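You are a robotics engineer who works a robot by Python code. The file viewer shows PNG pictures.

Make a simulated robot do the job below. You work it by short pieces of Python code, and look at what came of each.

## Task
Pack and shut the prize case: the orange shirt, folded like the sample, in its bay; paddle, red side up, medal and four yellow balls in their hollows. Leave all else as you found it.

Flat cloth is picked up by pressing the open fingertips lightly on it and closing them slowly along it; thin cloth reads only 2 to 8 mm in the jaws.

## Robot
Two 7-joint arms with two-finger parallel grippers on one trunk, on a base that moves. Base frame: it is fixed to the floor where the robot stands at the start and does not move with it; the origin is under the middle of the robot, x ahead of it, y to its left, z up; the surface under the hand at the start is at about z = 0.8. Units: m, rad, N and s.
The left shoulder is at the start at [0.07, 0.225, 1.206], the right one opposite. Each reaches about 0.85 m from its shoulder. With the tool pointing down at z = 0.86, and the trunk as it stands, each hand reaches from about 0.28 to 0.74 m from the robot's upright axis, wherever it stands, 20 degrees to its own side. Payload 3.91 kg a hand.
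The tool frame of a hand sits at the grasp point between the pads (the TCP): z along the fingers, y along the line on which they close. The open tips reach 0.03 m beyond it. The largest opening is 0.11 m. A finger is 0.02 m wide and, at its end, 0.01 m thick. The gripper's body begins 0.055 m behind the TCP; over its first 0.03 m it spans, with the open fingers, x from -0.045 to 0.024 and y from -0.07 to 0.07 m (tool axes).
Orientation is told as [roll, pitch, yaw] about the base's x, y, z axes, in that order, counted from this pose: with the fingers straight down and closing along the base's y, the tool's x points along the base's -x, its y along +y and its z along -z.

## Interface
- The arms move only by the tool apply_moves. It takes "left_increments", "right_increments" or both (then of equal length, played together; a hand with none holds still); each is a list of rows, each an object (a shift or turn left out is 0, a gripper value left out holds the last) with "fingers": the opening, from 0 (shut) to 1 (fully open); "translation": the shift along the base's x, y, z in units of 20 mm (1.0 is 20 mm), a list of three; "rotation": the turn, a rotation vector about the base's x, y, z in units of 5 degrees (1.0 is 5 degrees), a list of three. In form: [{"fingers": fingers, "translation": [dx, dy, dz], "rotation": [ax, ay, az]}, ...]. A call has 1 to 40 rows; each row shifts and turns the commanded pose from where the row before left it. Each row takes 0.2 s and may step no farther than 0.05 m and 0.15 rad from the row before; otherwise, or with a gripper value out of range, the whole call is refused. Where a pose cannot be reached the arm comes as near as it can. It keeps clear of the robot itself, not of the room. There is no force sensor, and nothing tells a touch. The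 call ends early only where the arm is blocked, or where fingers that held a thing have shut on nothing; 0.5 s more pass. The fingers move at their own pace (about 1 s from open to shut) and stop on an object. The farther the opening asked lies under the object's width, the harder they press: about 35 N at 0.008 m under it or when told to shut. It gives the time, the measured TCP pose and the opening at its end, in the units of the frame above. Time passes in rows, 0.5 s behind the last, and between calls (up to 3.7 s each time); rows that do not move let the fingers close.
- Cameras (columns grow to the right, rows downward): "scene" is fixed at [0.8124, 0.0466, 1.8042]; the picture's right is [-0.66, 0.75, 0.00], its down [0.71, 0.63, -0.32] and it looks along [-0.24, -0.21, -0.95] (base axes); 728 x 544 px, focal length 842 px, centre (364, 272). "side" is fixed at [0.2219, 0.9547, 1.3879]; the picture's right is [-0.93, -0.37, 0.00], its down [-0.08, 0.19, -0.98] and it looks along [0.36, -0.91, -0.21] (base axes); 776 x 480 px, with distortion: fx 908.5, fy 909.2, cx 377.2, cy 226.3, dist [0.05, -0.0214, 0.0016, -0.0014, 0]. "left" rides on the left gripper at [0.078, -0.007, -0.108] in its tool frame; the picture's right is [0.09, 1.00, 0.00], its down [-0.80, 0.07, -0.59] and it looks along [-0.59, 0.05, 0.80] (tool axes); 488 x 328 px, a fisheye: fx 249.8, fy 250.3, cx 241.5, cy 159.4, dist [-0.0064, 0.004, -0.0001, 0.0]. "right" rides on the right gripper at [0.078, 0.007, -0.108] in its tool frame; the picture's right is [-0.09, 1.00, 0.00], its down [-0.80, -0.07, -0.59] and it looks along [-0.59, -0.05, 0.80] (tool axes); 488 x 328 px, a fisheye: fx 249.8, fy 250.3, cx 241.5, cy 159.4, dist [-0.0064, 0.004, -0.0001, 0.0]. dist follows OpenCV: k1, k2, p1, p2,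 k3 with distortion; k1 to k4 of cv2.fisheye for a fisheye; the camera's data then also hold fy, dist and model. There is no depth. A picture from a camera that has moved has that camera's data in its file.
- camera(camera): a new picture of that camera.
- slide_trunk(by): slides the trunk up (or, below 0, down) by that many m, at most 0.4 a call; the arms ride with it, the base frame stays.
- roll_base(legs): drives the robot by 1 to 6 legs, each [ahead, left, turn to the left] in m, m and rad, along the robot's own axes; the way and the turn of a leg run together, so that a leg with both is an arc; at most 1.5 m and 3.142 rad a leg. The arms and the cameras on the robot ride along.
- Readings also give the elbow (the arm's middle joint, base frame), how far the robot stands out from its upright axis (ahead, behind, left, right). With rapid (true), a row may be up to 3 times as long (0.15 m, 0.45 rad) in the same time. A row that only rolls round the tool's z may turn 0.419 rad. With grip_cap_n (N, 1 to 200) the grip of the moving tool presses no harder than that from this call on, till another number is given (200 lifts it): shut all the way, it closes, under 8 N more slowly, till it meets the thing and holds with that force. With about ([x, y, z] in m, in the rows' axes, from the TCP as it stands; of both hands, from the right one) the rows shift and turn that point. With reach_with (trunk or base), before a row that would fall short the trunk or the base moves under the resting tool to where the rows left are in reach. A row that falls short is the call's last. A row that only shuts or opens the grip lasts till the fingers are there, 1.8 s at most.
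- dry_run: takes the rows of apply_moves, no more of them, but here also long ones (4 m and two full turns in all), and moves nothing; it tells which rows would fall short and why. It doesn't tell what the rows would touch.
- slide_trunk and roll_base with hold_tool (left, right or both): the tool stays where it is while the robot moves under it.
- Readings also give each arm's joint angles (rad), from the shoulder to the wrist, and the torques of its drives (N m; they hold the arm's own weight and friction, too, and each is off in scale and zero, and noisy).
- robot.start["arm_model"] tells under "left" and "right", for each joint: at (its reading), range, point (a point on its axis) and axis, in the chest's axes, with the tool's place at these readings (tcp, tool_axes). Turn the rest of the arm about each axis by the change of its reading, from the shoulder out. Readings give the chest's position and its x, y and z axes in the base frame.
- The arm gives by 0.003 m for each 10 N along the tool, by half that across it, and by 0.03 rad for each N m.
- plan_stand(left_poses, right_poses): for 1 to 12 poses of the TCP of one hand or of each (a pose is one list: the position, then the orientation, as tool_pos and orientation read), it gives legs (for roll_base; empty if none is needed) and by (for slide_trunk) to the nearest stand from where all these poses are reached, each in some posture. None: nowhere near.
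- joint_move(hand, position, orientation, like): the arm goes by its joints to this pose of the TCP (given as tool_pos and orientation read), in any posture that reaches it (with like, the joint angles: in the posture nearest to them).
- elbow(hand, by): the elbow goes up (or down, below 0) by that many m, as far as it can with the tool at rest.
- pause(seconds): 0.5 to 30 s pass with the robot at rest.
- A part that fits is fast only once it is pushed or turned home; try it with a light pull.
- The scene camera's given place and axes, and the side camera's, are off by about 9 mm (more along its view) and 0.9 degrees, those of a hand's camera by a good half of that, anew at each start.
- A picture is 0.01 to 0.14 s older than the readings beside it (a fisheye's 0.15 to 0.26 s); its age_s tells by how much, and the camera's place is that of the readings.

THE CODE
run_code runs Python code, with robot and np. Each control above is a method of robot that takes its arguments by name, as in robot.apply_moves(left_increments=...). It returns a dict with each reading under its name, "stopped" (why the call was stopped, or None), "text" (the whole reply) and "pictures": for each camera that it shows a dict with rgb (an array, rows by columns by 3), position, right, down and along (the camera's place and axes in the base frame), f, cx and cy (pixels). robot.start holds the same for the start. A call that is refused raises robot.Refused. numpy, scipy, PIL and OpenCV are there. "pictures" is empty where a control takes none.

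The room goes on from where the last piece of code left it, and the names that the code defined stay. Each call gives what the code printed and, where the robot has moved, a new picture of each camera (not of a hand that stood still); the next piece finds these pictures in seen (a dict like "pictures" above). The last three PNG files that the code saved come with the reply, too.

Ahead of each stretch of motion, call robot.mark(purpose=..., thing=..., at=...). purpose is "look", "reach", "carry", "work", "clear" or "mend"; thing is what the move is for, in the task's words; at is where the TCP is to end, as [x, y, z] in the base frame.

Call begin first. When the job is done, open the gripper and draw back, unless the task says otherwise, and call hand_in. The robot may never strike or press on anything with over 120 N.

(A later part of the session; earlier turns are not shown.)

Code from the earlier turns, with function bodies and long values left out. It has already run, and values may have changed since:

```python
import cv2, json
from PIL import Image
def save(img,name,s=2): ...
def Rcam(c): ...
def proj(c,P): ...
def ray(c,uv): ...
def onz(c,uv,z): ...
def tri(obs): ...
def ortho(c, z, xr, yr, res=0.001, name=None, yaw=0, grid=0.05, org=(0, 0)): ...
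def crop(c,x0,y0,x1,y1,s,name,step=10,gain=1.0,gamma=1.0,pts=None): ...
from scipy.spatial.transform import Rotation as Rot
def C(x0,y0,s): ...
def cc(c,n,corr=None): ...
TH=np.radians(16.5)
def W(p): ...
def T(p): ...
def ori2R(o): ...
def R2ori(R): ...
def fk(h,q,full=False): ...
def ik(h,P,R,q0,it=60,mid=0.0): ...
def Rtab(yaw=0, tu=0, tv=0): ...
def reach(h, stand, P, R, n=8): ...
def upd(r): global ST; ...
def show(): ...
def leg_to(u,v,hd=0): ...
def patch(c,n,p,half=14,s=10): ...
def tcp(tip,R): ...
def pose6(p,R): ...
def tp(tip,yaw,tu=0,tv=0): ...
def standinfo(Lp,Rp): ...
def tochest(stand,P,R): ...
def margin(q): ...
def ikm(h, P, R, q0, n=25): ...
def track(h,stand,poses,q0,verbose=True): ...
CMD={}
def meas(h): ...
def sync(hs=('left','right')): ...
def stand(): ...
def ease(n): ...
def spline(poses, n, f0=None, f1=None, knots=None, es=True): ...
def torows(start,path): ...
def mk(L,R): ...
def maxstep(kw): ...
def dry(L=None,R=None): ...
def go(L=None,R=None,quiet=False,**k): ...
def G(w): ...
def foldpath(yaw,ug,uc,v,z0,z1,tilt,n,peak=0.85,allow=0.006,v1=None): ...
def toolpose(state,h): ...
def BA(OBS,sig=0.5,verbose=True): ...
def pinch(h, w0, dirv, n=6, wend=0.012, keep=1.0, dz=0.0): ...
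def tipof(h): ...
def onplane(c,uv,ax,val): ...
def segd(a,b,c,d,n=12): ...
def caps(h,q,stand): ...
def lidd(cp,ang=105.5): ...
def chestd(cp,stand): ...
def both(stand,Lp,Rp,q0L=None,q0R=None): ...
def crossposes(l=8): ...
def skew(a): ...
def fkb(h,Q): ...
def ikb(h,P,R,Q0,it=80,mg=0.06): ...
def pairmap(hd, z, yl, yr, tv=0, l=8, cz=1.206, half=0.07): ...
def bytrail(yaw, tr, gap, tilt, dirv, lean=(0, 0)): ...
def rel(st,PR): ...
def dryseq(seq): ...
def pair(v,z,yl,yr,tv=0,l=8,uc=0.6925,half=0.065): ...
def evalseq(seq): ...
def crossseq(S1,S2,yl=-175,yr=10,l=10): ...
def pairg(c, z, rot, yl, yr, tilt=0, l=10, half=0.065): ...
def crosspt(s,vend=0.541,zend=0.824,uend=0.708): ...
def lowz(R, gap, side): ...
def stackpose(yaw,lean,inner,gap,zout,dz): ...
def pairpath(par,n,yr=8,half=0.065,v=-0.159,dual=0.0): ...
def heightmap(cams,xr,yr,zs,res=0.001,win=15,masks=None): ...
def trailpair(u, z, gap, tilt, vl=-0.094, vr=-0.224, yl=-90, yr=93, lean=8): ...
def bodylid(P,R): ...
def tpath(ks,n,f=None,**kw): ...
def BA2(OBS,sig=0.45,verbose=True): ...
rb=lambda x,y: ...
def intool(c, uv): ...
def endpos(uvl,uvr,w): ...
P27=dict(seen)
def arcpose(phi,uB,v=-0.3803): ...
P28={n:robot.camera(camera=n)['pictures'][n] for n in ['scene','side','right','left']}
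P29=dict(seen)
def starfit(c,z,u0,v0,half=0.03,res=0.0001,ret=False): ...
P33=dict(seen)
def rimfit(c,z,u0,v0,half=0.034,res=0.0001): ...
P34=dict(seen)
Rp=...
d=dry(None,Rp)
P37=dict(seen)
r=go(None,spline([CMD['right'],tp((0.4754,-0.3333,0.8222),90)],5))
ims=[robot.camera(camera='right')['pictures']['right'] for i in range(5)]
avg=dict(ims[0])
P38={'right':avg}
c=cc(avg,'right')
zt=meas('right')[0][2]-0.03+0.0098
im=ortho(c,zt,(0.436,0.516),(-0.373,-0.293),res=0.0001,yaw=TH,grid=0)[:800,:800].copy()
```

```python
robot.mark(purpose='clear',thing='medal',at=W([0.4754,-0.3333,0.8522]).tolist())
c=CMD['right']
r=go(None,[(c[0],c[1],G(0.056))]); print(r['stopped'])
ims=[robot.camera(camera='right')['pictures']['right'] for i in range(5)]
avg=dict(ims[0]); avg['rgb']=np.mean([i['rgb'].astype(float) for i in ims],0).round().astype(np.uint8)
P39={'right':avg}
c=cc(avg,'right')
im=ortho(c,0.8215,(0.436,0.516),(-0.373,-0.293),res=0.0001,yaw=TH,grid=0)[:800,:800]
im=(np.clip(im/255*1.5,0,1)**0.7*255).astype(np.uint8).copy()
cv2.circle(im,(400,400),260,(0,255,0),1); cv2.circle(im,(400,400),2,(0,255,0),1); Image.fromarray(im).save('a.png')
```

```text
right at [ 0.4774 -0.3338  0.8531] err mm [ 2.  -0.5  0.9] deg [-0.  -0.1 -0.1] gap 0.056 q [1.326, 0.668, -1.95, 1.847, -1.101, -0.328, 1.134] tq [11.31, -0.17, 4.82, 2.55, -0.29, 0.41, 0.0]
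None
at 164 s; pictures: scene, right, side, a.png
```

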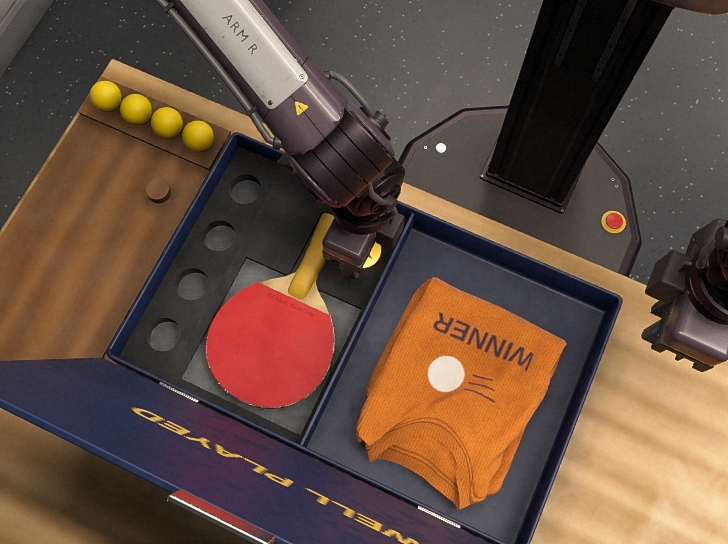

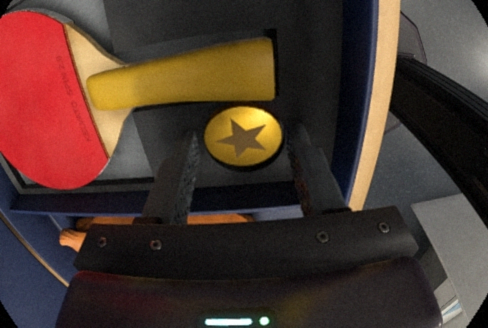

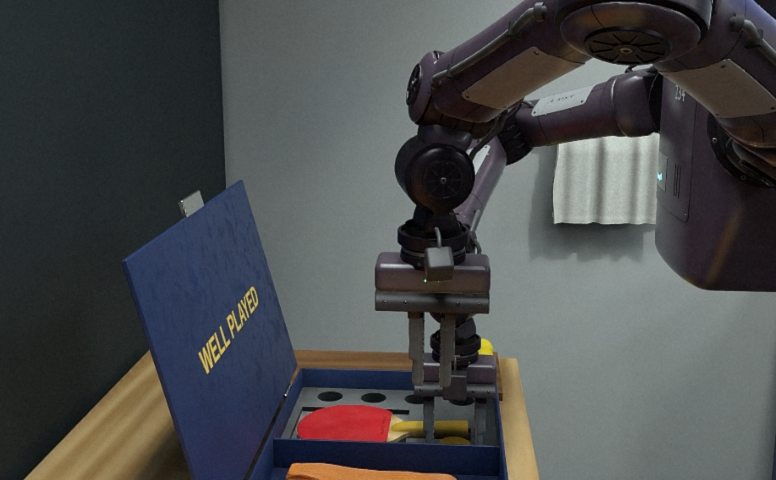

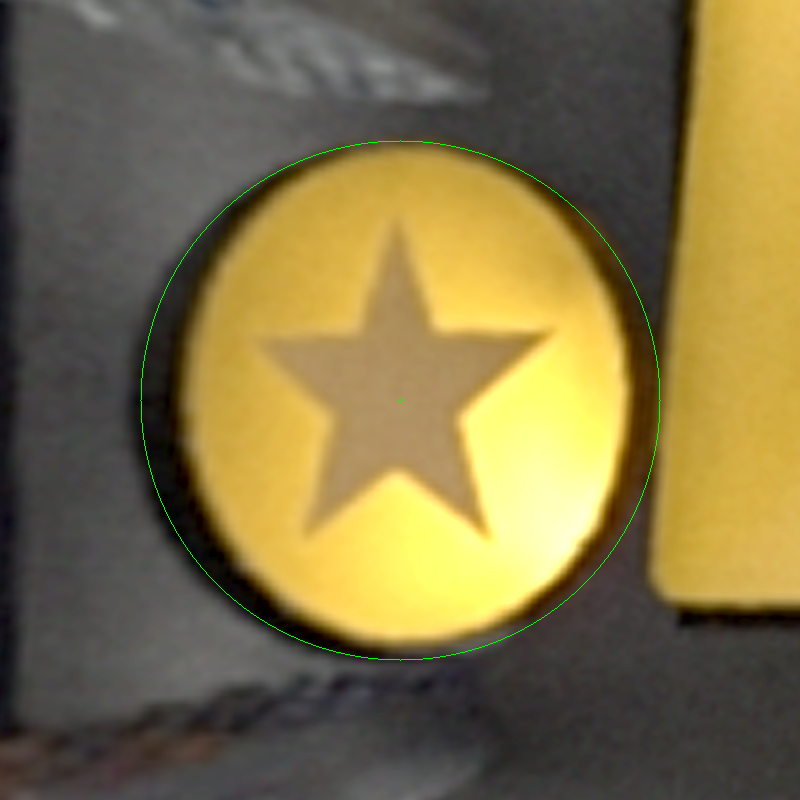

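```python
from scipy.optimize import least_squares
from scipy.ndimage import map_coordinates, gaussian_filter
def staredges(c,pose,Ro,Ri,rot):
    # sample points along star edges in 3D (table), with normals
    u,v,z,a,b=pose; Rm=Rot.from_rotvec([a,b,0]).as_matrix()
    ang=rot+np.arange(10)*np.pi/5; rad=np.where(np.arange(10)%2==0,Ro,Ri)
    V=np.stack([rad*np.cos(ang),rad*np.sin(ang),0*ang],1)
    P=[];N=[]
    for i in range(10):
        A,B=V[i],V[(i+1)%10]; n=np.cross(B-A,[0,0,1]); n/=np.linalg.norm(n)
        for t in (np.linspace(0.3,0.85,6) if i%2==0 else np.linspace(0.15,0.7,6)):
            P.append(A+(B-A)*t); N.append(n)
    return np.array(P)@Rm.T+[u,v,z], np.array(N)@Rm.T
def Wm(P): return np.array([W(p) for p in P])
def edgepts(c,P,N,rng=0.0018):
    g=gaussian_filter(c['rgb'].astype(float)[...,:2].sum(2),0.4); s=np.linspace(-rng,rng,37); out=[]
    for p,n in zip(P,N):
        uv=proj(c,Wm(p+s[:,None]*n)); f=map_coordinates(g,[uv[:,1],uv[:,0]],order=3); d=np.gradient(f); i=np.argmax(d); lo,hi=max(i-5,0),min(i+6,37)
        w=np.clip(d[lo:hi]-0.4*d[i],0,None); out.append((uv[lo:hi]*w[:,None]).sum(0)/w.sum())
    return np.array(out)
def fitstar(c,x0,free):
    x=np.array(x0,float)
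    for it in range(5):
        P,N=staredges(c,x[:5],*x[5:]); E=edgepts(c,P,N)
        def res(y):
            xx=x.copy(); xx[free]=y; P,N=staredges(c,xx[:5],*xx[5:]); Tt=np.cross(N,Rot.from_rotvec([xx[3],xx[4],0]).as_matrix()[:,2])
            a=proj(c,Wm(P)); t=proj(c,Wm(P+Tt*1e-3))-a; t/=np.linalg.norm(t,axis=1)[:,None]
            return (E-a)[:,0]*t[:,1]-(E-a)[:,1]*t[:,0]
        s=least_squares(res,x[free],loss='soft_l1',f_scale=0.3,x_scale=np.array([1e-3]*3+[0.05]*2+[1e-3]*2+[0.05])[free]); x[free]=s.x
    return x,np.sqrt(np.mean(s.fun**2))
x38,e=fitstar(cc(P38['right'],'right'),[0.476,-0.3336,0.8329,0,0,0.019,0.0075,0],[0,1,5,6,7]); print(np.round(x38,4),e)
x38b,e=fitstar(cc(P38['right'],'right'),x38,[0,1,3,4,5,6,7]); print(np.round(x38b,4),e)
x0=x38.copy(); x0[:5]=[0.476,-0.335,0.825,-0.16,0]
x39,e=fitstar(cc(P39['right'],'right'),x0,[0,1,2,3,4,7]); print(np.round(x39,4),np.degrees(x39[3:5]),e)
for k,x0 in ((30,[0.514,-0.6022,0.8245]),(31,[0.5146,-0.6027,0.8245]),(33,[0.5144,-0.5995,0.8245]),(34,[0.5146,-0.600,0.8245]),(23,[0.5156,-0.6044,0.8245]),(25,[0.5166,-0.605,0.8245])):
    x,e=fitstar(cc(globals()['P%d'%k]['right'],'right'),x0+[0,0]+list(x38[5:]),[0,1,2,7]); print(k,np.round(x,4),round(e,2))
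```

```text
[ 0.476  -0.3336  0.8329  0.      0.      0.0181  0.0076  0.0111] 0.12091968392836754
[ 0.476  -0.3336  0.8329  0.0019 -0.0041  0.0181  0.0076  0.01  ] 0.12244182693709998
[ 0.4767 -0.3331  0.8223 -0.1743  0.0074  0.0181  0.0076  0.0053] [-9.98432931  0.42297027] 0.1314880402273472
30 [ 0.5144 -0.6002  0.8206  0.      0.      0.0181  0.0076  0.0072] 0.14
31 [ 0.5148 -0.6028  0.8248  0.      0.      0.0181  0.0076  0.0078] 0.15
33 [ 0.5146 -0.5996  0.8247  0.      0.      0.0181  0.0076  0.0058] 0.15
34 [ 0.5146 -0.6009  0.825   0.      0.      0.0181  0.0076  0.0068] 0.14
23 [ 0.5155 -0.6043  0.8244  0.      0.      0.0181  0.0076  0.0065] 0.13
25 [ 0.5179 -0.6038  0.8154  0.      0.      0.0181  0.0076  0.0047] 0.11
at 164 s; pictures: none, as the robot has not moved
```

```python
c=cc(robot.camera(camera='right')['pictures']['right'],'right')
x,e=fitstar(c,x39,[0,1,2,3,4,7]); print(np.round(x,4),np.degrees(x[3:5]),e)
if abs(np.degrees(x[3]))>4:
    robot.mark(purpose='work',thing='medal',at=W([0.476,-0.338,0.851]).tolist())
    up=spline([CMD['right'],tp((0.4757,-0.3335,0.830),90),tp((0.476,-0.338,0.836),90)],3)
    up[-1]=(up[-1][0],up[-1][1],0.0)
    over=spline([up[-1][:2],tp((0.476,-0.3415,0.834),90)],3)
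    dn=spline([over[-1][:2],tp((0.476,-0.3412,0.826),90),tp((0.476,-0.3383,0.8212),90)],6)
    r=go(None,up+over+dn); print(r['stopped'])
```

```text
[ 0.4767 -0.3332  0.8225 -0.177   0.0032  0.0181  0.0076  0.0034] [-10.13884482   0.18227683] 0.21489385504000713
right at [ 0.4765 -0.3392  0.851 ] err mm [ 0.5 -0.9 -0.2] deg [-0.1  0.1  0. ] gap 0.0 q [1.319, 0.682, -1.946, 1.845, -1.1, -0.328, 1.115] tq [12.93, 0.21, 6.63, 1.89, 0.06, 0.07, 0.03]
None
at 167 s; pictures: scene, right, side
```

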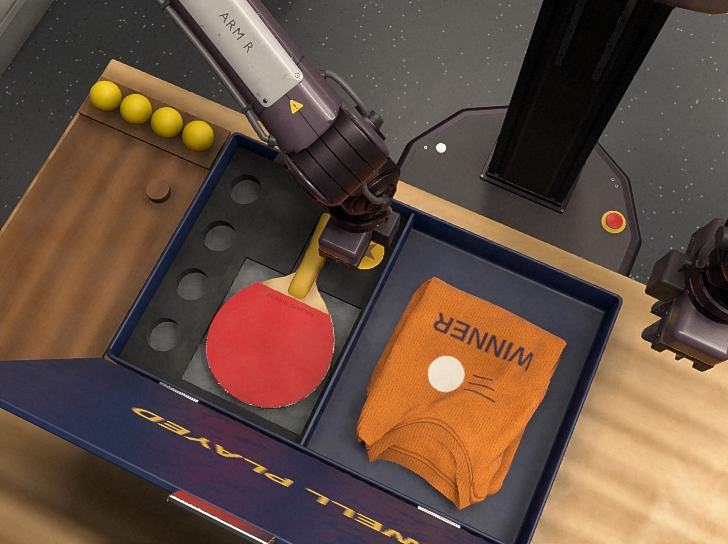

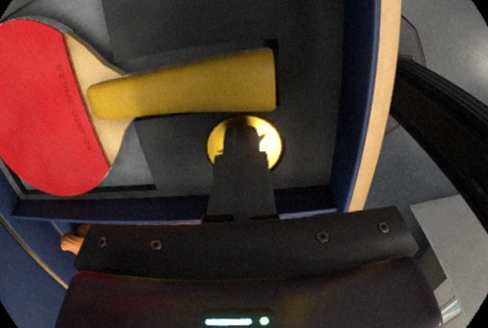

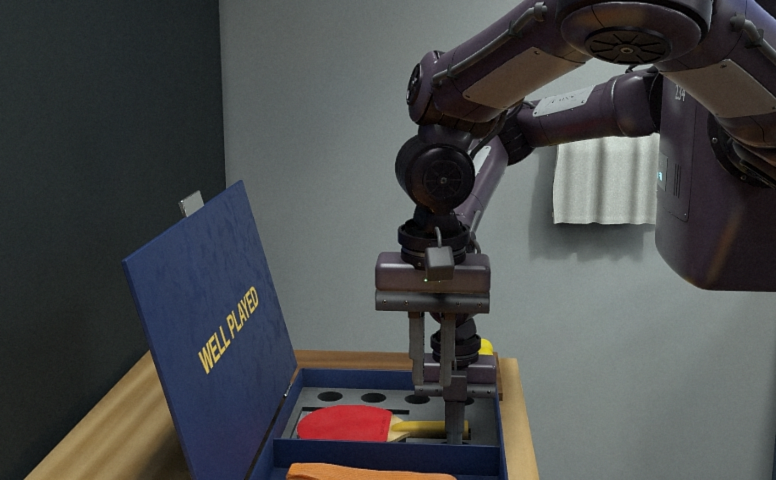

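```python
P40=dict(seen)
c=cc(P40['right'],'right')
im=ortho(c,0.818,(0.436,0.516),(-0.373,-0.293),res=0.00016,yaw=TH,grid=0)[:500,:500]
im=(np.clip(im/255*1.5,0,1)**0.7*255).astype(np.uint8).copy(); cv2.circle(im,(250,250),156,(0,255,0),1)
im2=ortho(cc(P40['scene'],'scene'),0.818,(0.436,0.516),(-0.373,-0.293),res=0.00016,yaw=TH,grid=0)[:500,:500].copy(); cv2.circle(im2,(250,250),156,(0,255,0),1)
Image.fromarray(np.hstack([im,im2])).save('a.png')
# balls
def ballfit(c,p0,r=0.02):
    g=c['rgb'].astype(float); Y=gaussian_filter((g[...,0]+g[...,1])/2-g[...,2],0.5); Gd=gaussian_filter((g[...,1]-g[...,2])/(g.sum(2)+30),0.5)
    P=W(p0); d=P-c['position']; D=np.linalg.norm(d); d/=D; al=np.arcsin(r/D)
    for it in range(3):
        e1=np.cross(d,[1,0,0]); e1/=np.linalg.norm(e1); e2=np.cross(d,e1); rays=[]
        for t in np.arange(0,2*np.pi,np.pi/24):
            a=al*np.linspace(0.75,1.25,41); dirs=np.cos(a)[:,None]*d+np.sin(a)[:,None]*(np.cos(t)*e1+np.sin(t)*e2)
            uv=proj(c,c['position']+dirs*D)
            if uv[:,1].min()<1 or uv[:,0].min()<1 or uv[:,0].max()>g.shape[1]-2: continue
            f=map_coordinates(Gd,[uv[:,1],uv[:,0]],order=1); df=-np.gradient(f); i=np.argmax(df)
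            if f[:4].mean()-f[-4:].mean()>0.06 and 1<i<39: rays.append(dirs[i])
        rays=np.array(rays)
        if len(rays)<12: return None
        s=least_squares(lambda x:(np.arccos(np.clip(rays@((d+x[0]*e1+x[1]*e2)/np.linalg.norm(d+x[0]*e1+x[1]*e2)),-1,1))-x[2])*c['f'],[0,0,al],loss='cauchy',f_scale=0.4)
        d=d+s.x[0]*e1+s.x[1]*e2; d/=np.linalg.norm(d); al=s.x[2]
    return proj(c,c['position']+d*D), T(c['position']+d*r/np.sin(al)), len(rays), float(np.median(np.abs(s.fun)))
BV=[-0.591,-0.637,-0.682,-0.728]; BALL=[]
for v in BV:
    obs=[]
    for k,n in ((30,'right'),(31,'right'),(33,'right'),(34,'right'),(36,'right'),(40,'scene')):
        c=cc(globals()['P%d'%k][n],n); f=ballfit(c,[0.430,v,0.829])
        if f: print(v,k,n,np.round(f[1],4),f[2],round(f[3],2),' on z',np.round(onplane(c,f[0],2,0.829)*1000,1)); obs.append((c,f[0]))
    if len(obs)>1:
        p,e=tri(obs); print('  tri',np.round(T(p)*1000,1)); BALL.append(T(p))
```

```text
-0.591 30 right [ 0.4276 -0.587   0.8232] 46 0.54  on z [ 430. -590.  829.]
-0.591 31 right [ 0.4279 -0.5877  0.8231] 43 0.39  on z [ 432. -592.  829.]
-0.591 33 right [ 0.4275 -0.5874  0.8254] 48 0.47  on z [ 429. -589.  829.]
-0.591 34 right [ 0.427  -0.5884  0.8235] 44 0.44  on z [ 431. -593.  829.]
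-0.591 36 right [ 0.4271 -0.5876  0.8237] 45 0.46  on z [ 430. -591.  829.]
-0.591 40 scene [ 0.4392 -0.5791  0.855 ] 46 0.2  on z [ 429. -590.  829.]
  tri [ 429.2 -589.9  827.2]
-0.637 30 right [ 0.4293 -0.6341  0.8257] 47 0.36  on z [ 431. -635.  829.]
-0.637 31 right [ 0.4316 -0.6363  0.8272] 45 0.41  on z [ 433. -637.  829.]
-0.637 33 right [ 0.4284 -0.6337  0.8267] 44 0.34  on z [ 429. -634.  829.]
-0.637 34 right [ 0.43   -0.6363  0.8265] 45 0.43  on z [ 432. -637.  829.]
-0.637 36 right [ 0.4309 -0.6361  0.8285] 46 0.45  on z [ 431. -636.  829.]
-0.637 40 scene [ 0.4452 -0.6169  0.8699] 41 0.29  on z [ 430. -636.  829.]
  tri [ 430.  -635.5  827.3]
-0.682 30 right [ 0.4283 -0.6799  0.8236] 29 0.17  on z [ 431. -680.  829.]
-0.682 31 right [ 0.4279 -0.681   0.8222] 30 0.37  on z [ 432. -681.  829.]
-0.682 34 right [ 0.4269 -0.6816  0.8225] 26 0.47  on z [ 431. -682.  829.]
-0.682 36 right [ 0.4271 -0.6809  0.8223] 26 0.28  on z [ 431. -681.  829.]
-0.682 40 scene [ 0.4451 -0.6617  0.8682] 40 0.24  on z [ 430. -682.  829.]
  tri [ 431.3 -681.1  829.5]
-0.728 40 scene [ 0.443  -0.7093  0.8623] 43 0.31  on z [ 431. -728.  829.]
at 167 s; pictures: a.png
```

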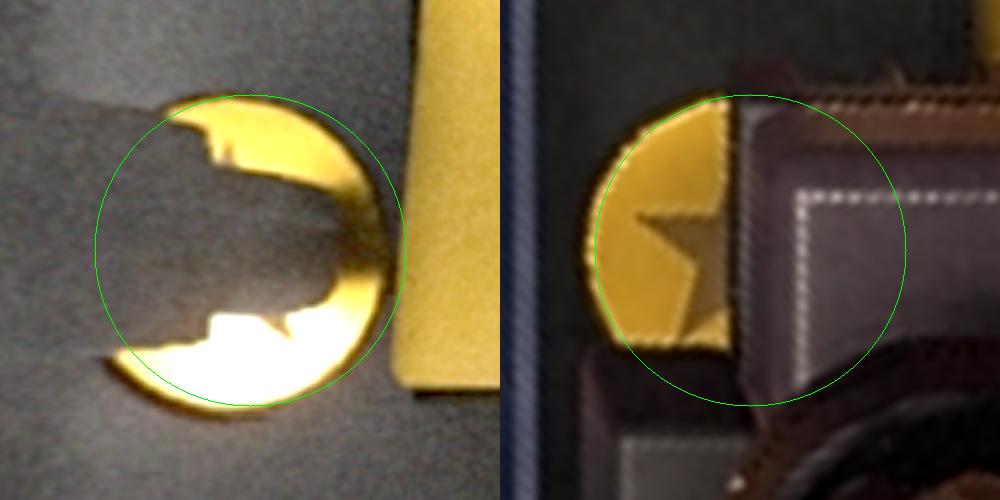

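```python
def ov(S,n,z,ur,vr,res,gain=1.6,circ=(),r=0.021):
    im=ortho(cc(S[n],n),z,ur,vr,res=res,yaw=TH,grid=0)
    im=(np.clip(im/255*gain,0,1)**0.7*255).astype(np.uint8).copy()
    for u,v in circ: cv2.circle(im,(int(round((vr[1]-v)/res)),int(round((ur[1]-u)/res))),int(round(r/res)),(0,255,0),1)
    return im
HOL=[(0.467,-0.502),(0.537,-0.502),(0.606,-0.502),(0.676,-0.502)]
ims=[ov(S,n,0.8228,(0.43,0.71),(-0.537,-0.467),0.0003,circ=HOL) for S,n in ((P28,'right'),(P29,'right'),(P27,'right'),(P33,'right'),(P40,'scene'))]
Image.fromarray(np.hstack(ims)).save('a.png')
ims=[ortho(cc(S[n],n),0.814,(0.37,0.49),(-0.77,-0.53),res=0.0004,yaw=TH,grid=0.02) for S,n in ((P33,'right'),(P34,'right'),(P40,'scene'),(P27,'right'))]
Image.fromarray(np.vstack([np.hstack(ims[:2]),np.hstack(ims[2:])])).save('b.png')
crop(P40['side'],440,330,530,420,9,'c.png',gamma=0.7)
```

```text
at 167 s; pictures: a.png, b.png, c.png
```

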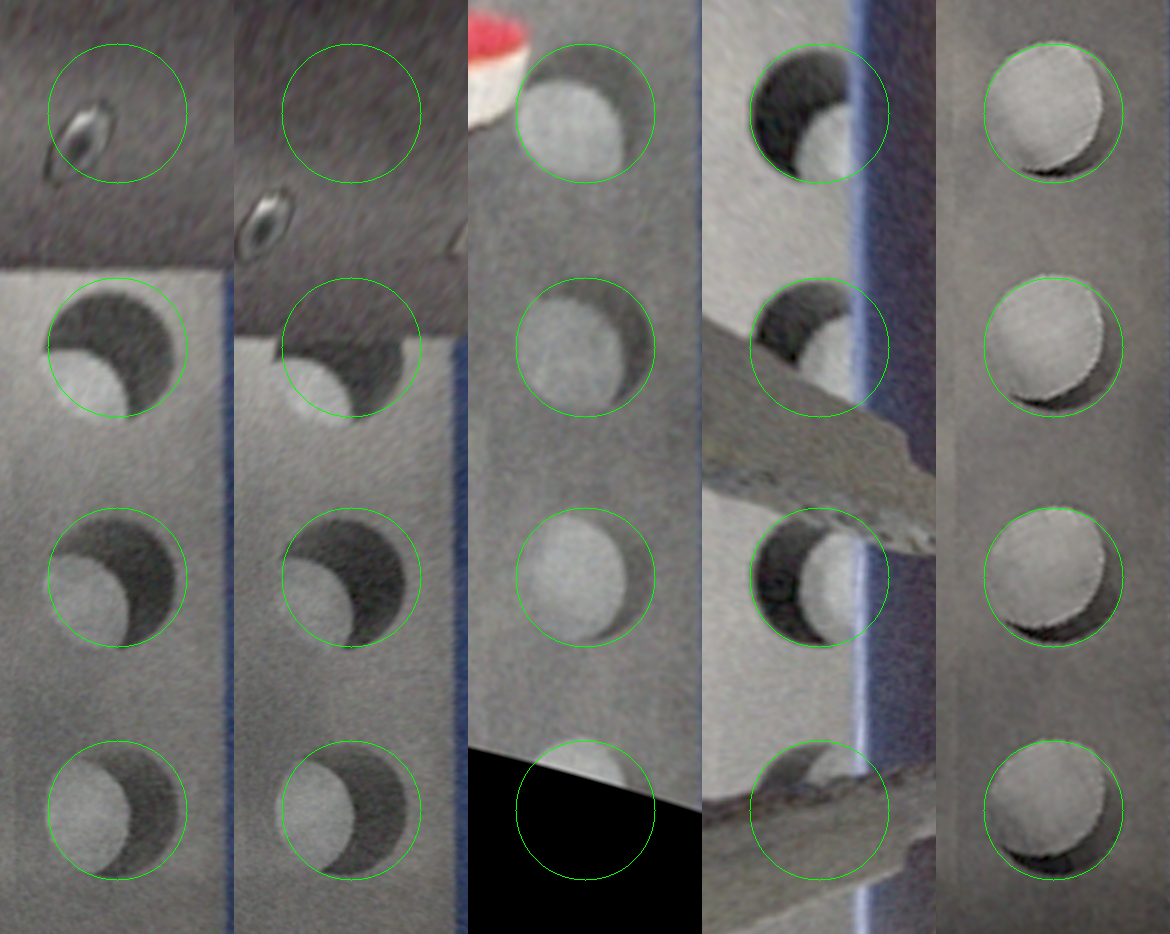

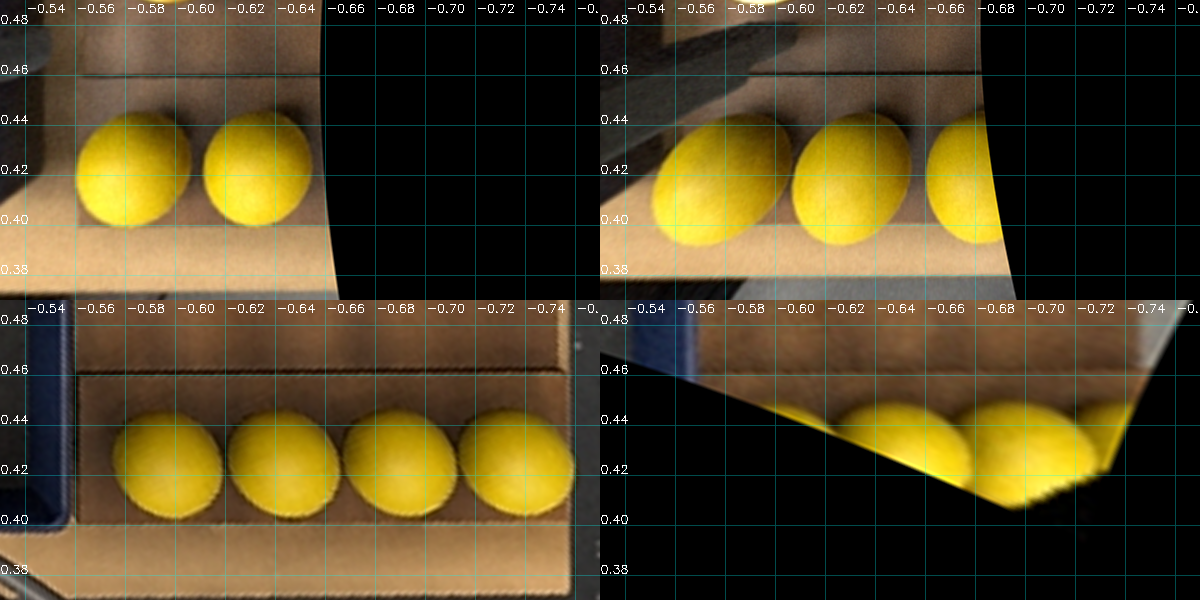

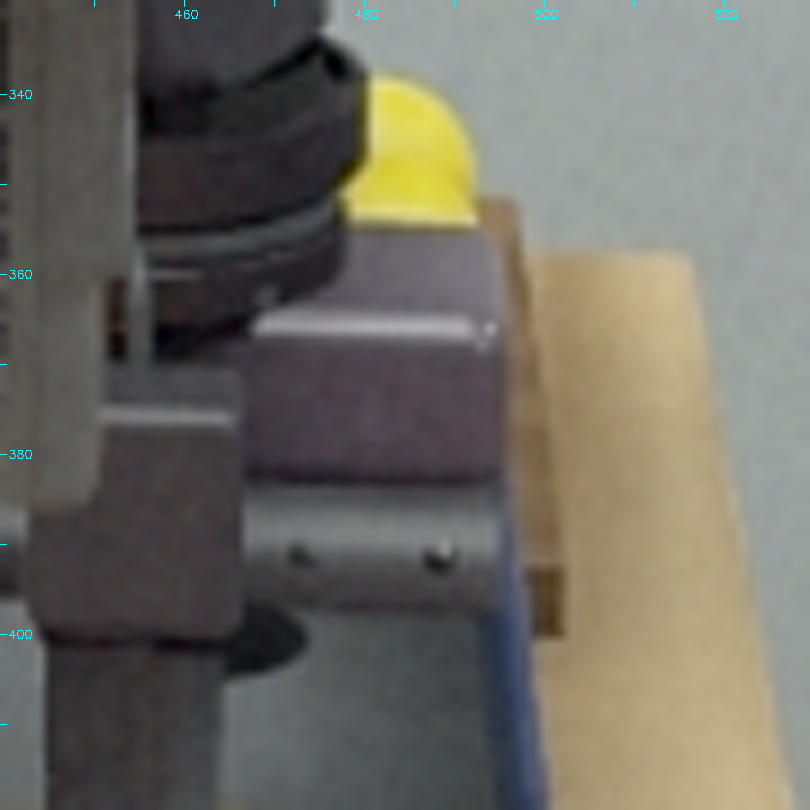

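```python
BALLS=[(0.4297,-0.5900),(0.4302,-0.6358),(0.4306,-0.6815),(0.4310,-0.7273)]
HOL=[(0.6763,-0.5015),(0.6065,-0.5015),(0.5368,-0.5015),(0.4672,-0.5015)]
ZG=0.8180
def nrows(poses,v=0.019,w=0.09):
    Ps=np.array([p[0] for p in poses]); Rs=Rot.from_matrix([p[1] for p in poses])
    return int(np.ceil(max(np.linalg.norm(np.diff(Ps,axis=0),axis=1).sum()/v,(Rs[1:]*Rs[:-1].inv()).magnitude().sum()/w)))
bu,bv=BALLS[0]
ps=[CMD['right'],tp((0.4755,-0.340,0.852),90),tp((0.468,-0.385,0.878),90),tp((0.438,-0.55,0.88),90),tp((bu,bv+0.002,0.856),90),tp((bu,bv,ZG),90)]
Rp=spline(ps,nrows(ps),f1=G(0.056)); Rp=[(p,R_,None if i<3 else f) for i,(p,R_,f) in enumerate(Rp)]
d=dry(None,Rp); print(maxstep(mk(None,Rp)))
for b in BALLS: print(robot.dry_run(**mk(None,[tp((b[0],b[1],0.88),90)+(None,),tp((b[0],b[1],ZG),90)+(None,)]))['text'][:200])
if 'every row' in d['text']:
    robot.mark(purpose='reach',thing='yellow ball',at=W([bu,bv,ZG+0.03]).tolist())
    r=go(None,Rp); print(r['stopped'])
```

```text
every row is in reach
{'right_increments': (np.float64(0.024), np.float64(0.0), 18)}
every row is in reach
every row is in reach
every row is in reach
every row is in reach
right at [ 0.4299 -0.5902  0.8482] err mm [ 0.2 -0.2  0.2] deg [ 0.2  0.1 -0.1] gap 0.0559 q [1.408, 1.407, -2.103, 1.864, -0.902, -0.211, 0.387] tq [7.64, 0.88, 6.37, 0.75, -0.03, -0.07, 0.12]
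None
at 171 s; pictures: scene, right, side
```

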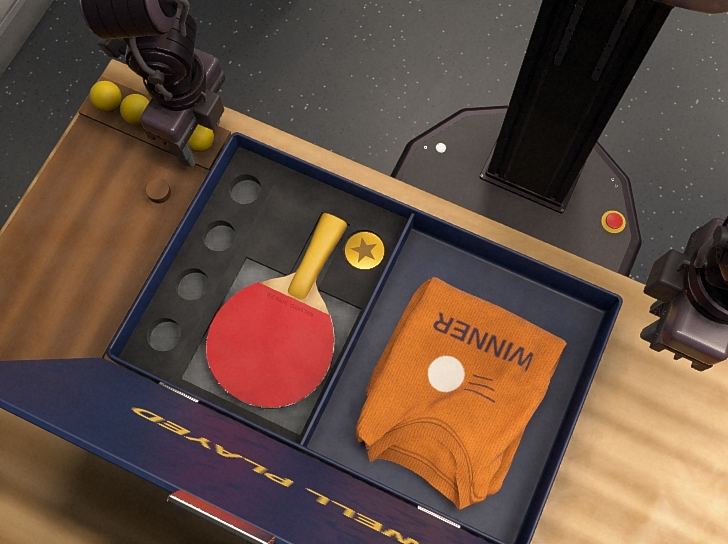

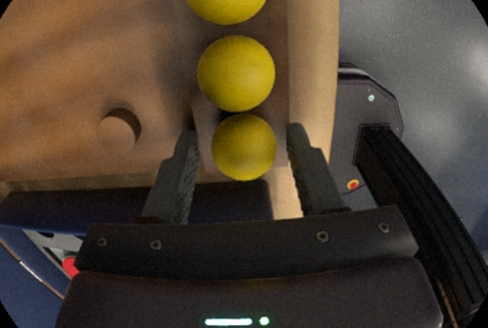

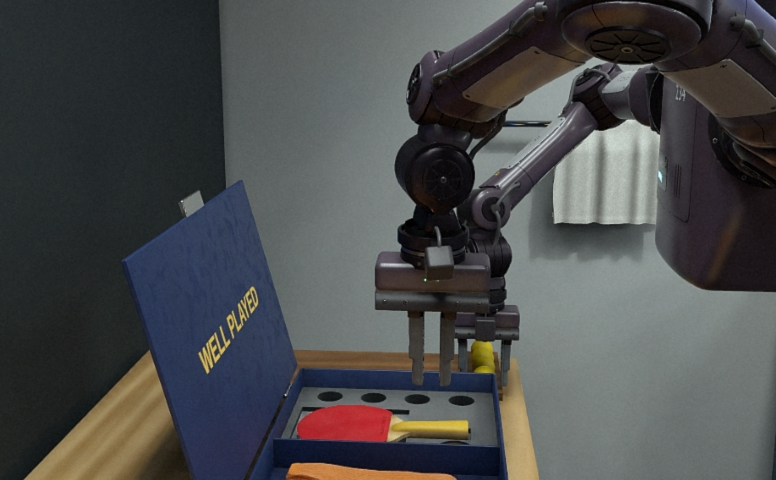

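```python
P41=dict(seen)
crop(P41['side'],400,410,510,455,9,'a.png',gamma=0.7)
print(ballfit(cc(P41['right'],'right'),[0.43,-0.59,0.8275]))
HB=0.0095
def bp(ball,yaw=90,tu=0):
    d=np.array([np.sin(np.radians(tu)),0,-np.cos(np.radians(tu))]); return tp(np.array(ball)+HB*d,yaw,tu)
def lowest(P,R,g):
    return min((P+R@[x,y,0.03])[2] for x in (-0.01,0.01) for y in (-g/2-0.01,g/2+0.01))
hu,hv=HOL[0]
fin=bp((hu,hv,0.8415),90,13); print('low',lowest(*fin,0.05),'lid',bodylid(*fin), fin[1][:,2])
ps=[CMD['right'],bp((bu,bv,0.862)),bp((bu+0.03,bv+0.02,0.892),90,2),bp((0.62,-0.51,0.892),90,11),bp((hu-0.003,hv,0.868),90,13),fin]
Rp=spline(ps,nrows(ps)); print(min(bodylid(p,R_) for p,R_,f in Rp), maxstep(mk(None,Rp)))
for p,R_,f in Rp: print(np.round(p+R_[:,2]*0.03,3),round(lowest(p,R_,0.04),3))
d=dry(None,Rp)
if 'every row' in d['text']:
    c=CMD['right']; r=go(None,[(c[0],c[1],0.0)],grip_cap_n=12); print(r['stopped'])
```

```text
(array([243.45247981, 147.53746753]), array([ 0.42884958, -0.58660477,  0.82294665]), 44, 0.3966933843757283)
low 0.8243701974825051 lid 0.016099572116144878 [ 0.22495105  0.         -0.97437006]
0.01609957211614499 {'right_increments': (np.float64(0.023), np.float64(0.021), 18)}
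[ 0.43  -0.59   0.832] 0.832
[ 0.43  -0.59   0.848] 0.848
[ 0.432 -0.588  0.862] 0.862
[ 0.445 -0.579  0.876] 0.875
[ 0.461 -0.57   0.883] 0.881
[ 0.477 -0.561  0.883] 0.881
[ 0.496 -0.553  0.883] 0.88
[ 0.517 -0.544  0.883] 0.88
[ 0.538 -0.535  0.883] 0.879
[ 0.561 -0.527  0.883] 0.879
[ 0.583 -0.52   0.883] 0.878
[ 0.604 -0.514  0.883] 0.877
[ 0.624 -0.51   0.883] 0.877
[ 0.646 -0.506  0.878] 0.872
[ 0.665 -0.503  0.87 ] 0.863
[ 0.675 -0.502  0.86 ] 0.853
[ 0.678 -0.501  0.847] 0.84
[ 0.678 -0.501  0.832] 0.825
every row is in reach
right at [ 0.4296 -0.5908  0.8482] err mm [-0.1 -0.8  0.2] deg [ 0.1 -0.1 -0.1] gap 0.0342 q [1.405, 1.41, -2.1, 1.868, -0.901, -0.216, 0.386] tq [7.84, 1.51, 6.45, 1.36, 0.07, -0.01, 0.04]
None
at 174 s; pictures: scene, right, side, a.png
```

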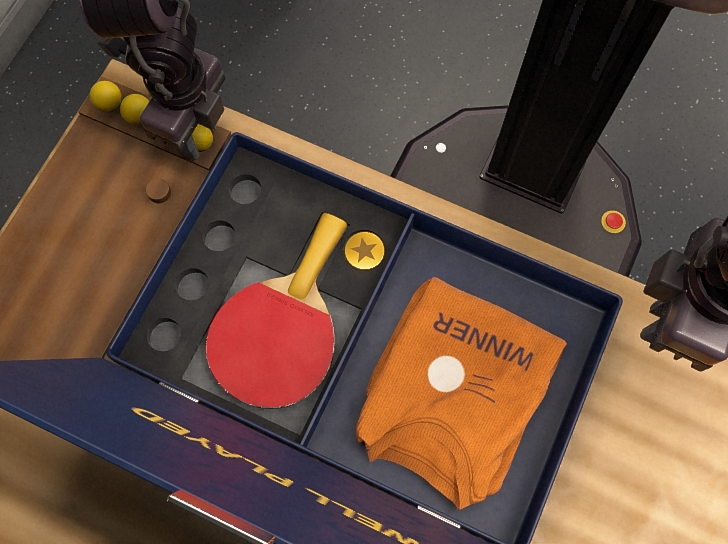

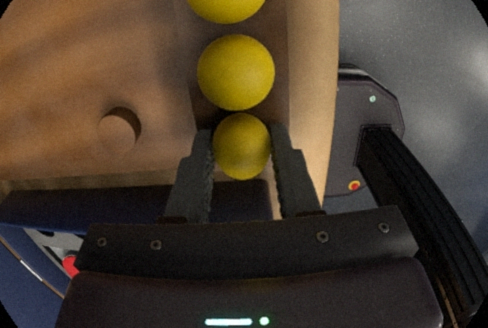

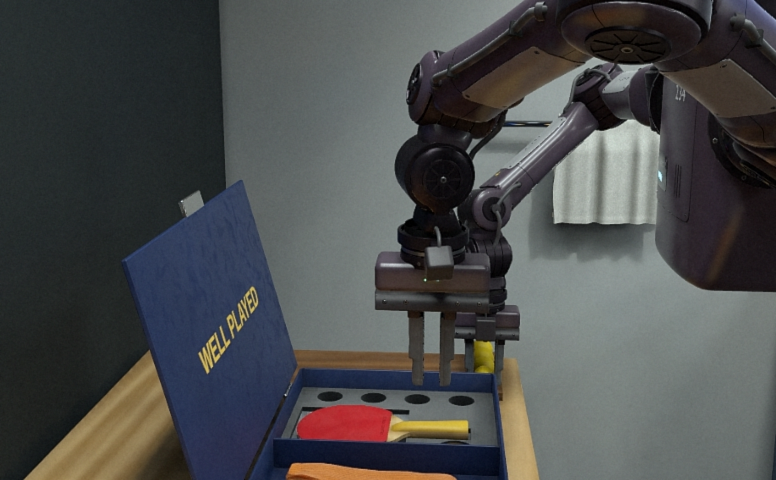

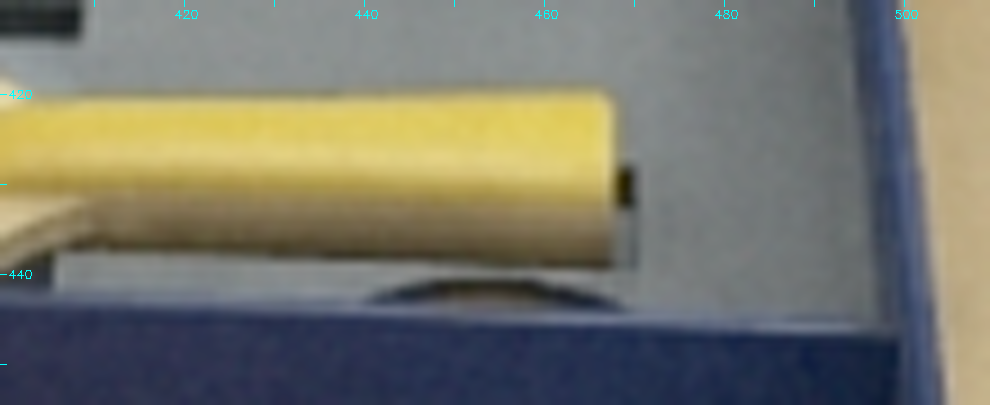

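```python
P42=dict(seen)
ims=[crop(S['right'],180,90,305,200,4.5,None,gamma=0.6,gain=1.3) for S in (P41,P42)]
Image.fromarray(np.hstack(ims)).save('a.png')
ims=[crop(S['scene'],170,110,230,170,9,None,gamma=0.7) for S in (P41,P42)]
Image.fromarray(np.hstack(ims)).save('b.png')
print(r['text'][-300:])
```

```text
rn about the tool's z of: [2.618, -3.316]
trunk travel left (down, up): [-0.805, 0.135]
robot x, y, heading: [0.1493, -0.1495, 0.28]
stands out: [0.46, 0.26, 0.5, 0.59]
chest position: [0.1538, -0.1501, 1.3098]
chest axes: [[0.9603, 0.2791, -0.0034], [-0.2791, 0.9603, 0.0009], [0.0035, 0.0001, 1.0]]
at 174 s; pictures: a.png, b.png
```

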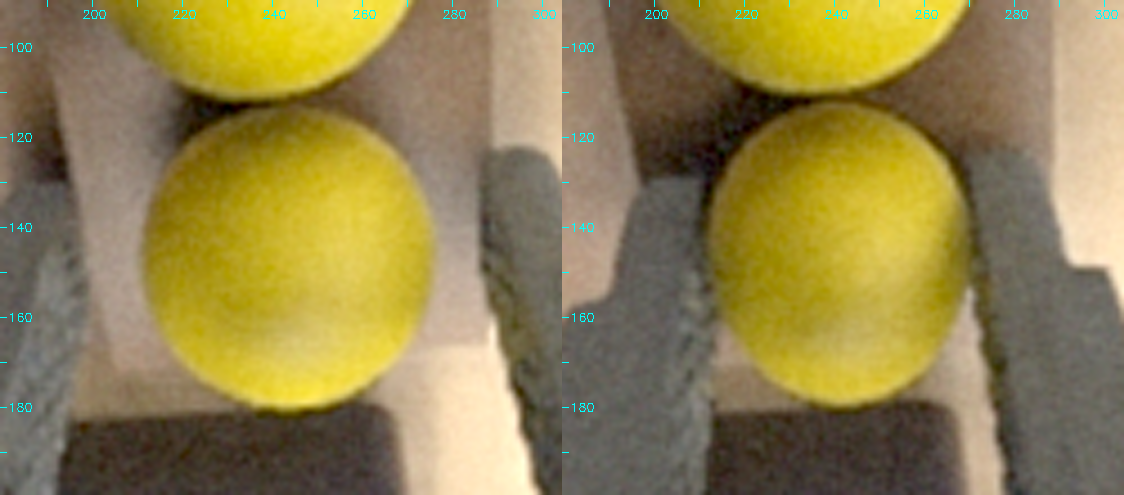

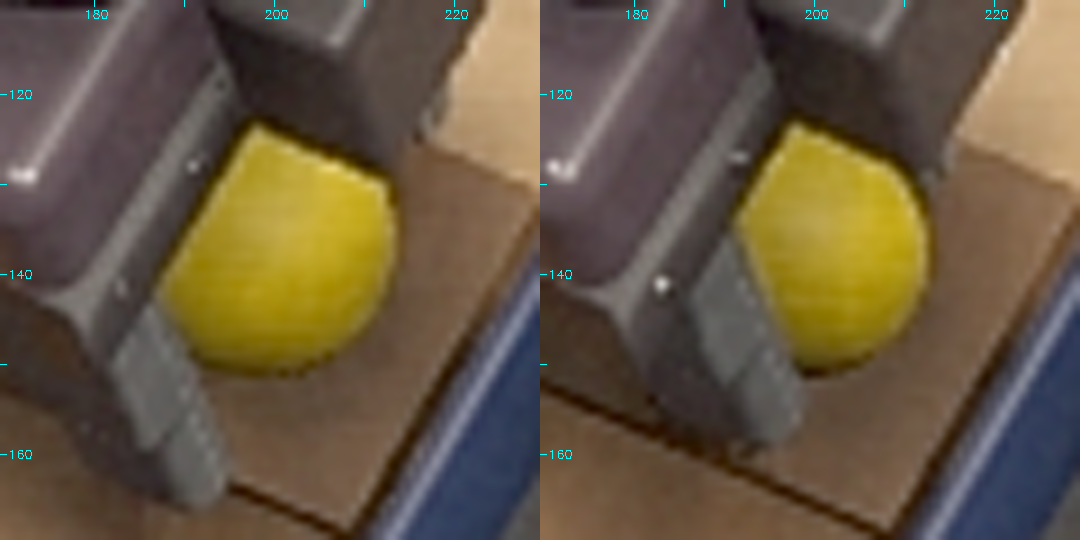

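```python
c=CMD['right']; r=go(None,[(c[0],c[1],G(0.0375))],grip_cap_n=5); print(r['stopped'])
P43={'right':robot.camera(camera='right')['pictures']['right']}
ims=[crop(S['right'],180,90,305,200,3.4,None,gamma=0.6,gain=1.3) for S in (P41,P42,P43)]
Image.fromarray(np.hstack(ims)).save('a.png')
```

```text
right at [ 0.43   -0.5908  0.8483] err mm [ 0.3 -0.8  0.3] deg [ 0.1 -0.1 -0.1] gap 0.038 q [1.405, 1.408, -2.1, 1.866, -0.901, -0.213, 0.386] tq [8.12, 0.79, 6.47, 1.88, -0.03, -0.12, 0.01]
None
at 175 s; pictures: scene, right, side, a.png
```

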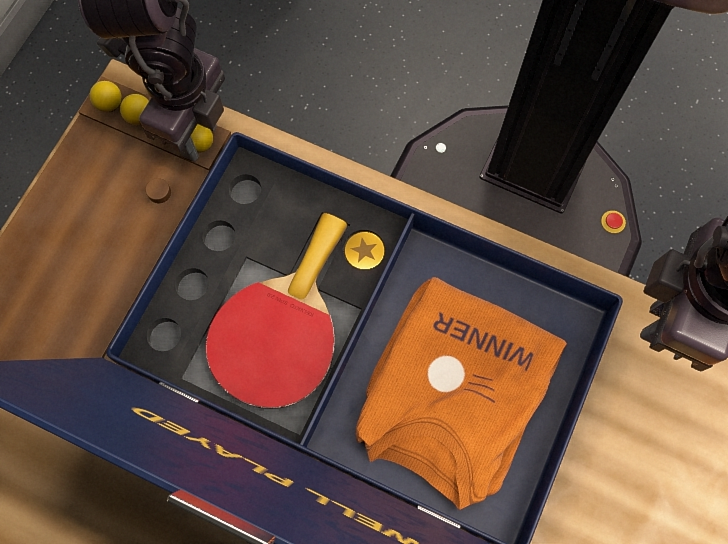

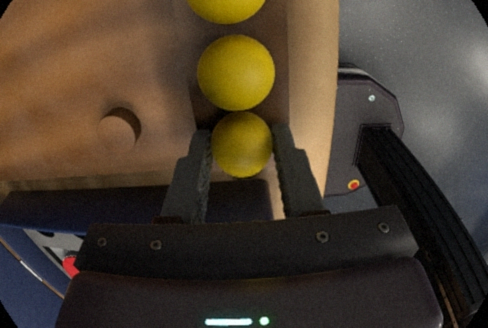

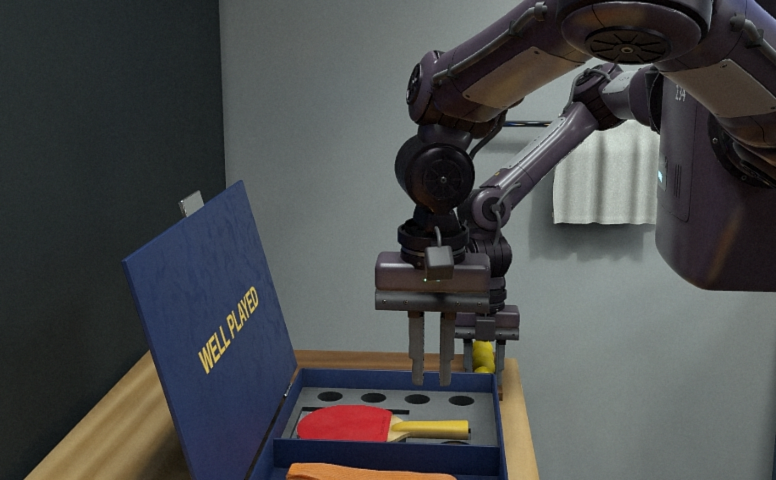

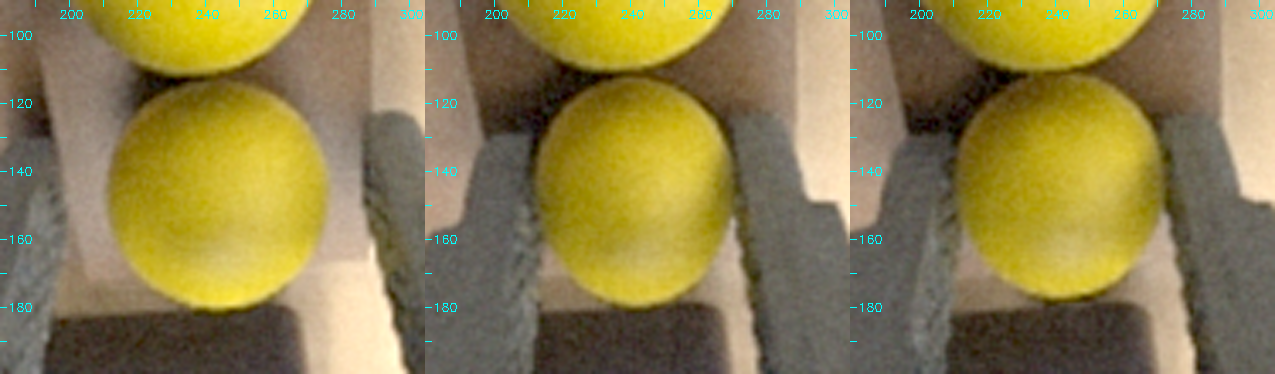

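```python
robot.mark(purpose='carry',thing='yellow ball',at=W(fin[0]).tolist())
r=go(None,Rp); print(r['stopped'])
```

```text
right at [ 0.6717 -0.5016  0.8606] err mm [ 0.  -0.1 -0.9] deg [-0.  -0.  -0.1] gap 0.0372 q [1.391, 0.796, -1.944, 1.302, -0.853, -0.11, 0.517] tq [16.97, 0.31, 7.36, -0.58, 0.52, -0.22, 0.02]
None
at 179 s; pictures: scene, right, side
```

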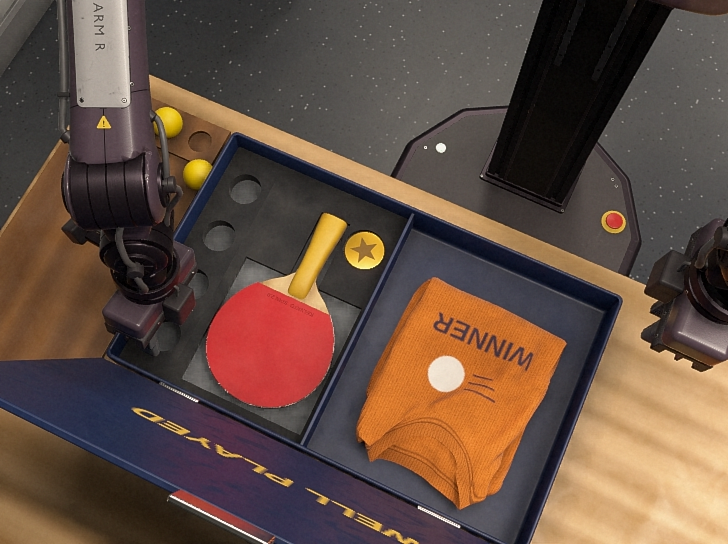

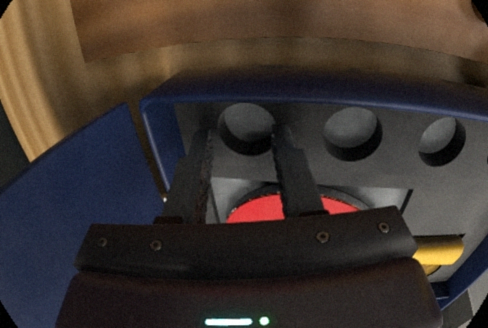

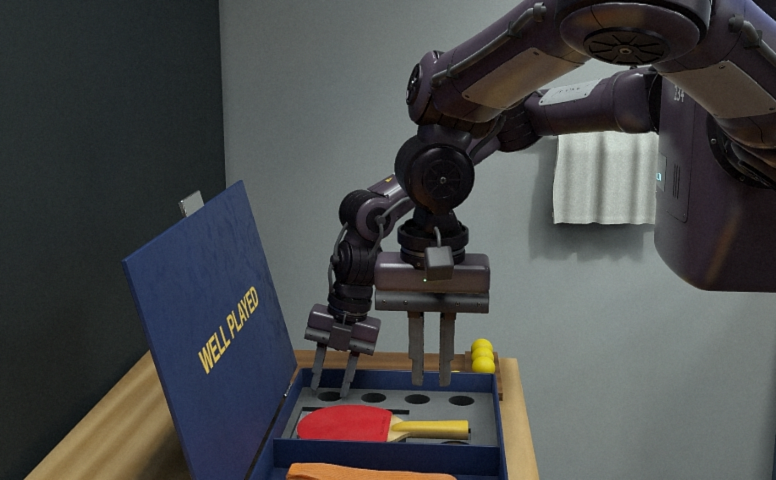

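```python
P44=dict(seen)
cs=cc(P44['scene'],'scene')
f=ballfit(cs,onplane(cs,(198,174),2,0.828)); print(f, [np.round(onplane(cs,f[0],2,z),4) for z in (0.82,0.825,0.828)])
ortho(cs,0.828,(0.38,0.58),(-0.70,-0.50),res=0.00025,yaw=TH,grid=0.02,name='a.png')
crop(P44['right'],330,0,488,120,6,'b.png',gamma=0.6)
ortho(cc(P33['right'],'right'),0.808,(0.38,0.70),(-0.66,-0.50),res=0.0004,yaw=TH,grid=0.02,name='c.png')
```

```text
(array([198.51484122, 173.63024391]), array([ 0.4822011 , -0.55680451,  0.84590093]), 39, 0.33038521606971505) [array([ 0.474, -0.567,  0.82 ]), array([ 0.475, -0.565,  0.825]), array([ 0.476, -0.564,  0.828])]
at 179 s; pictures: a.png, b.png, c.png
```

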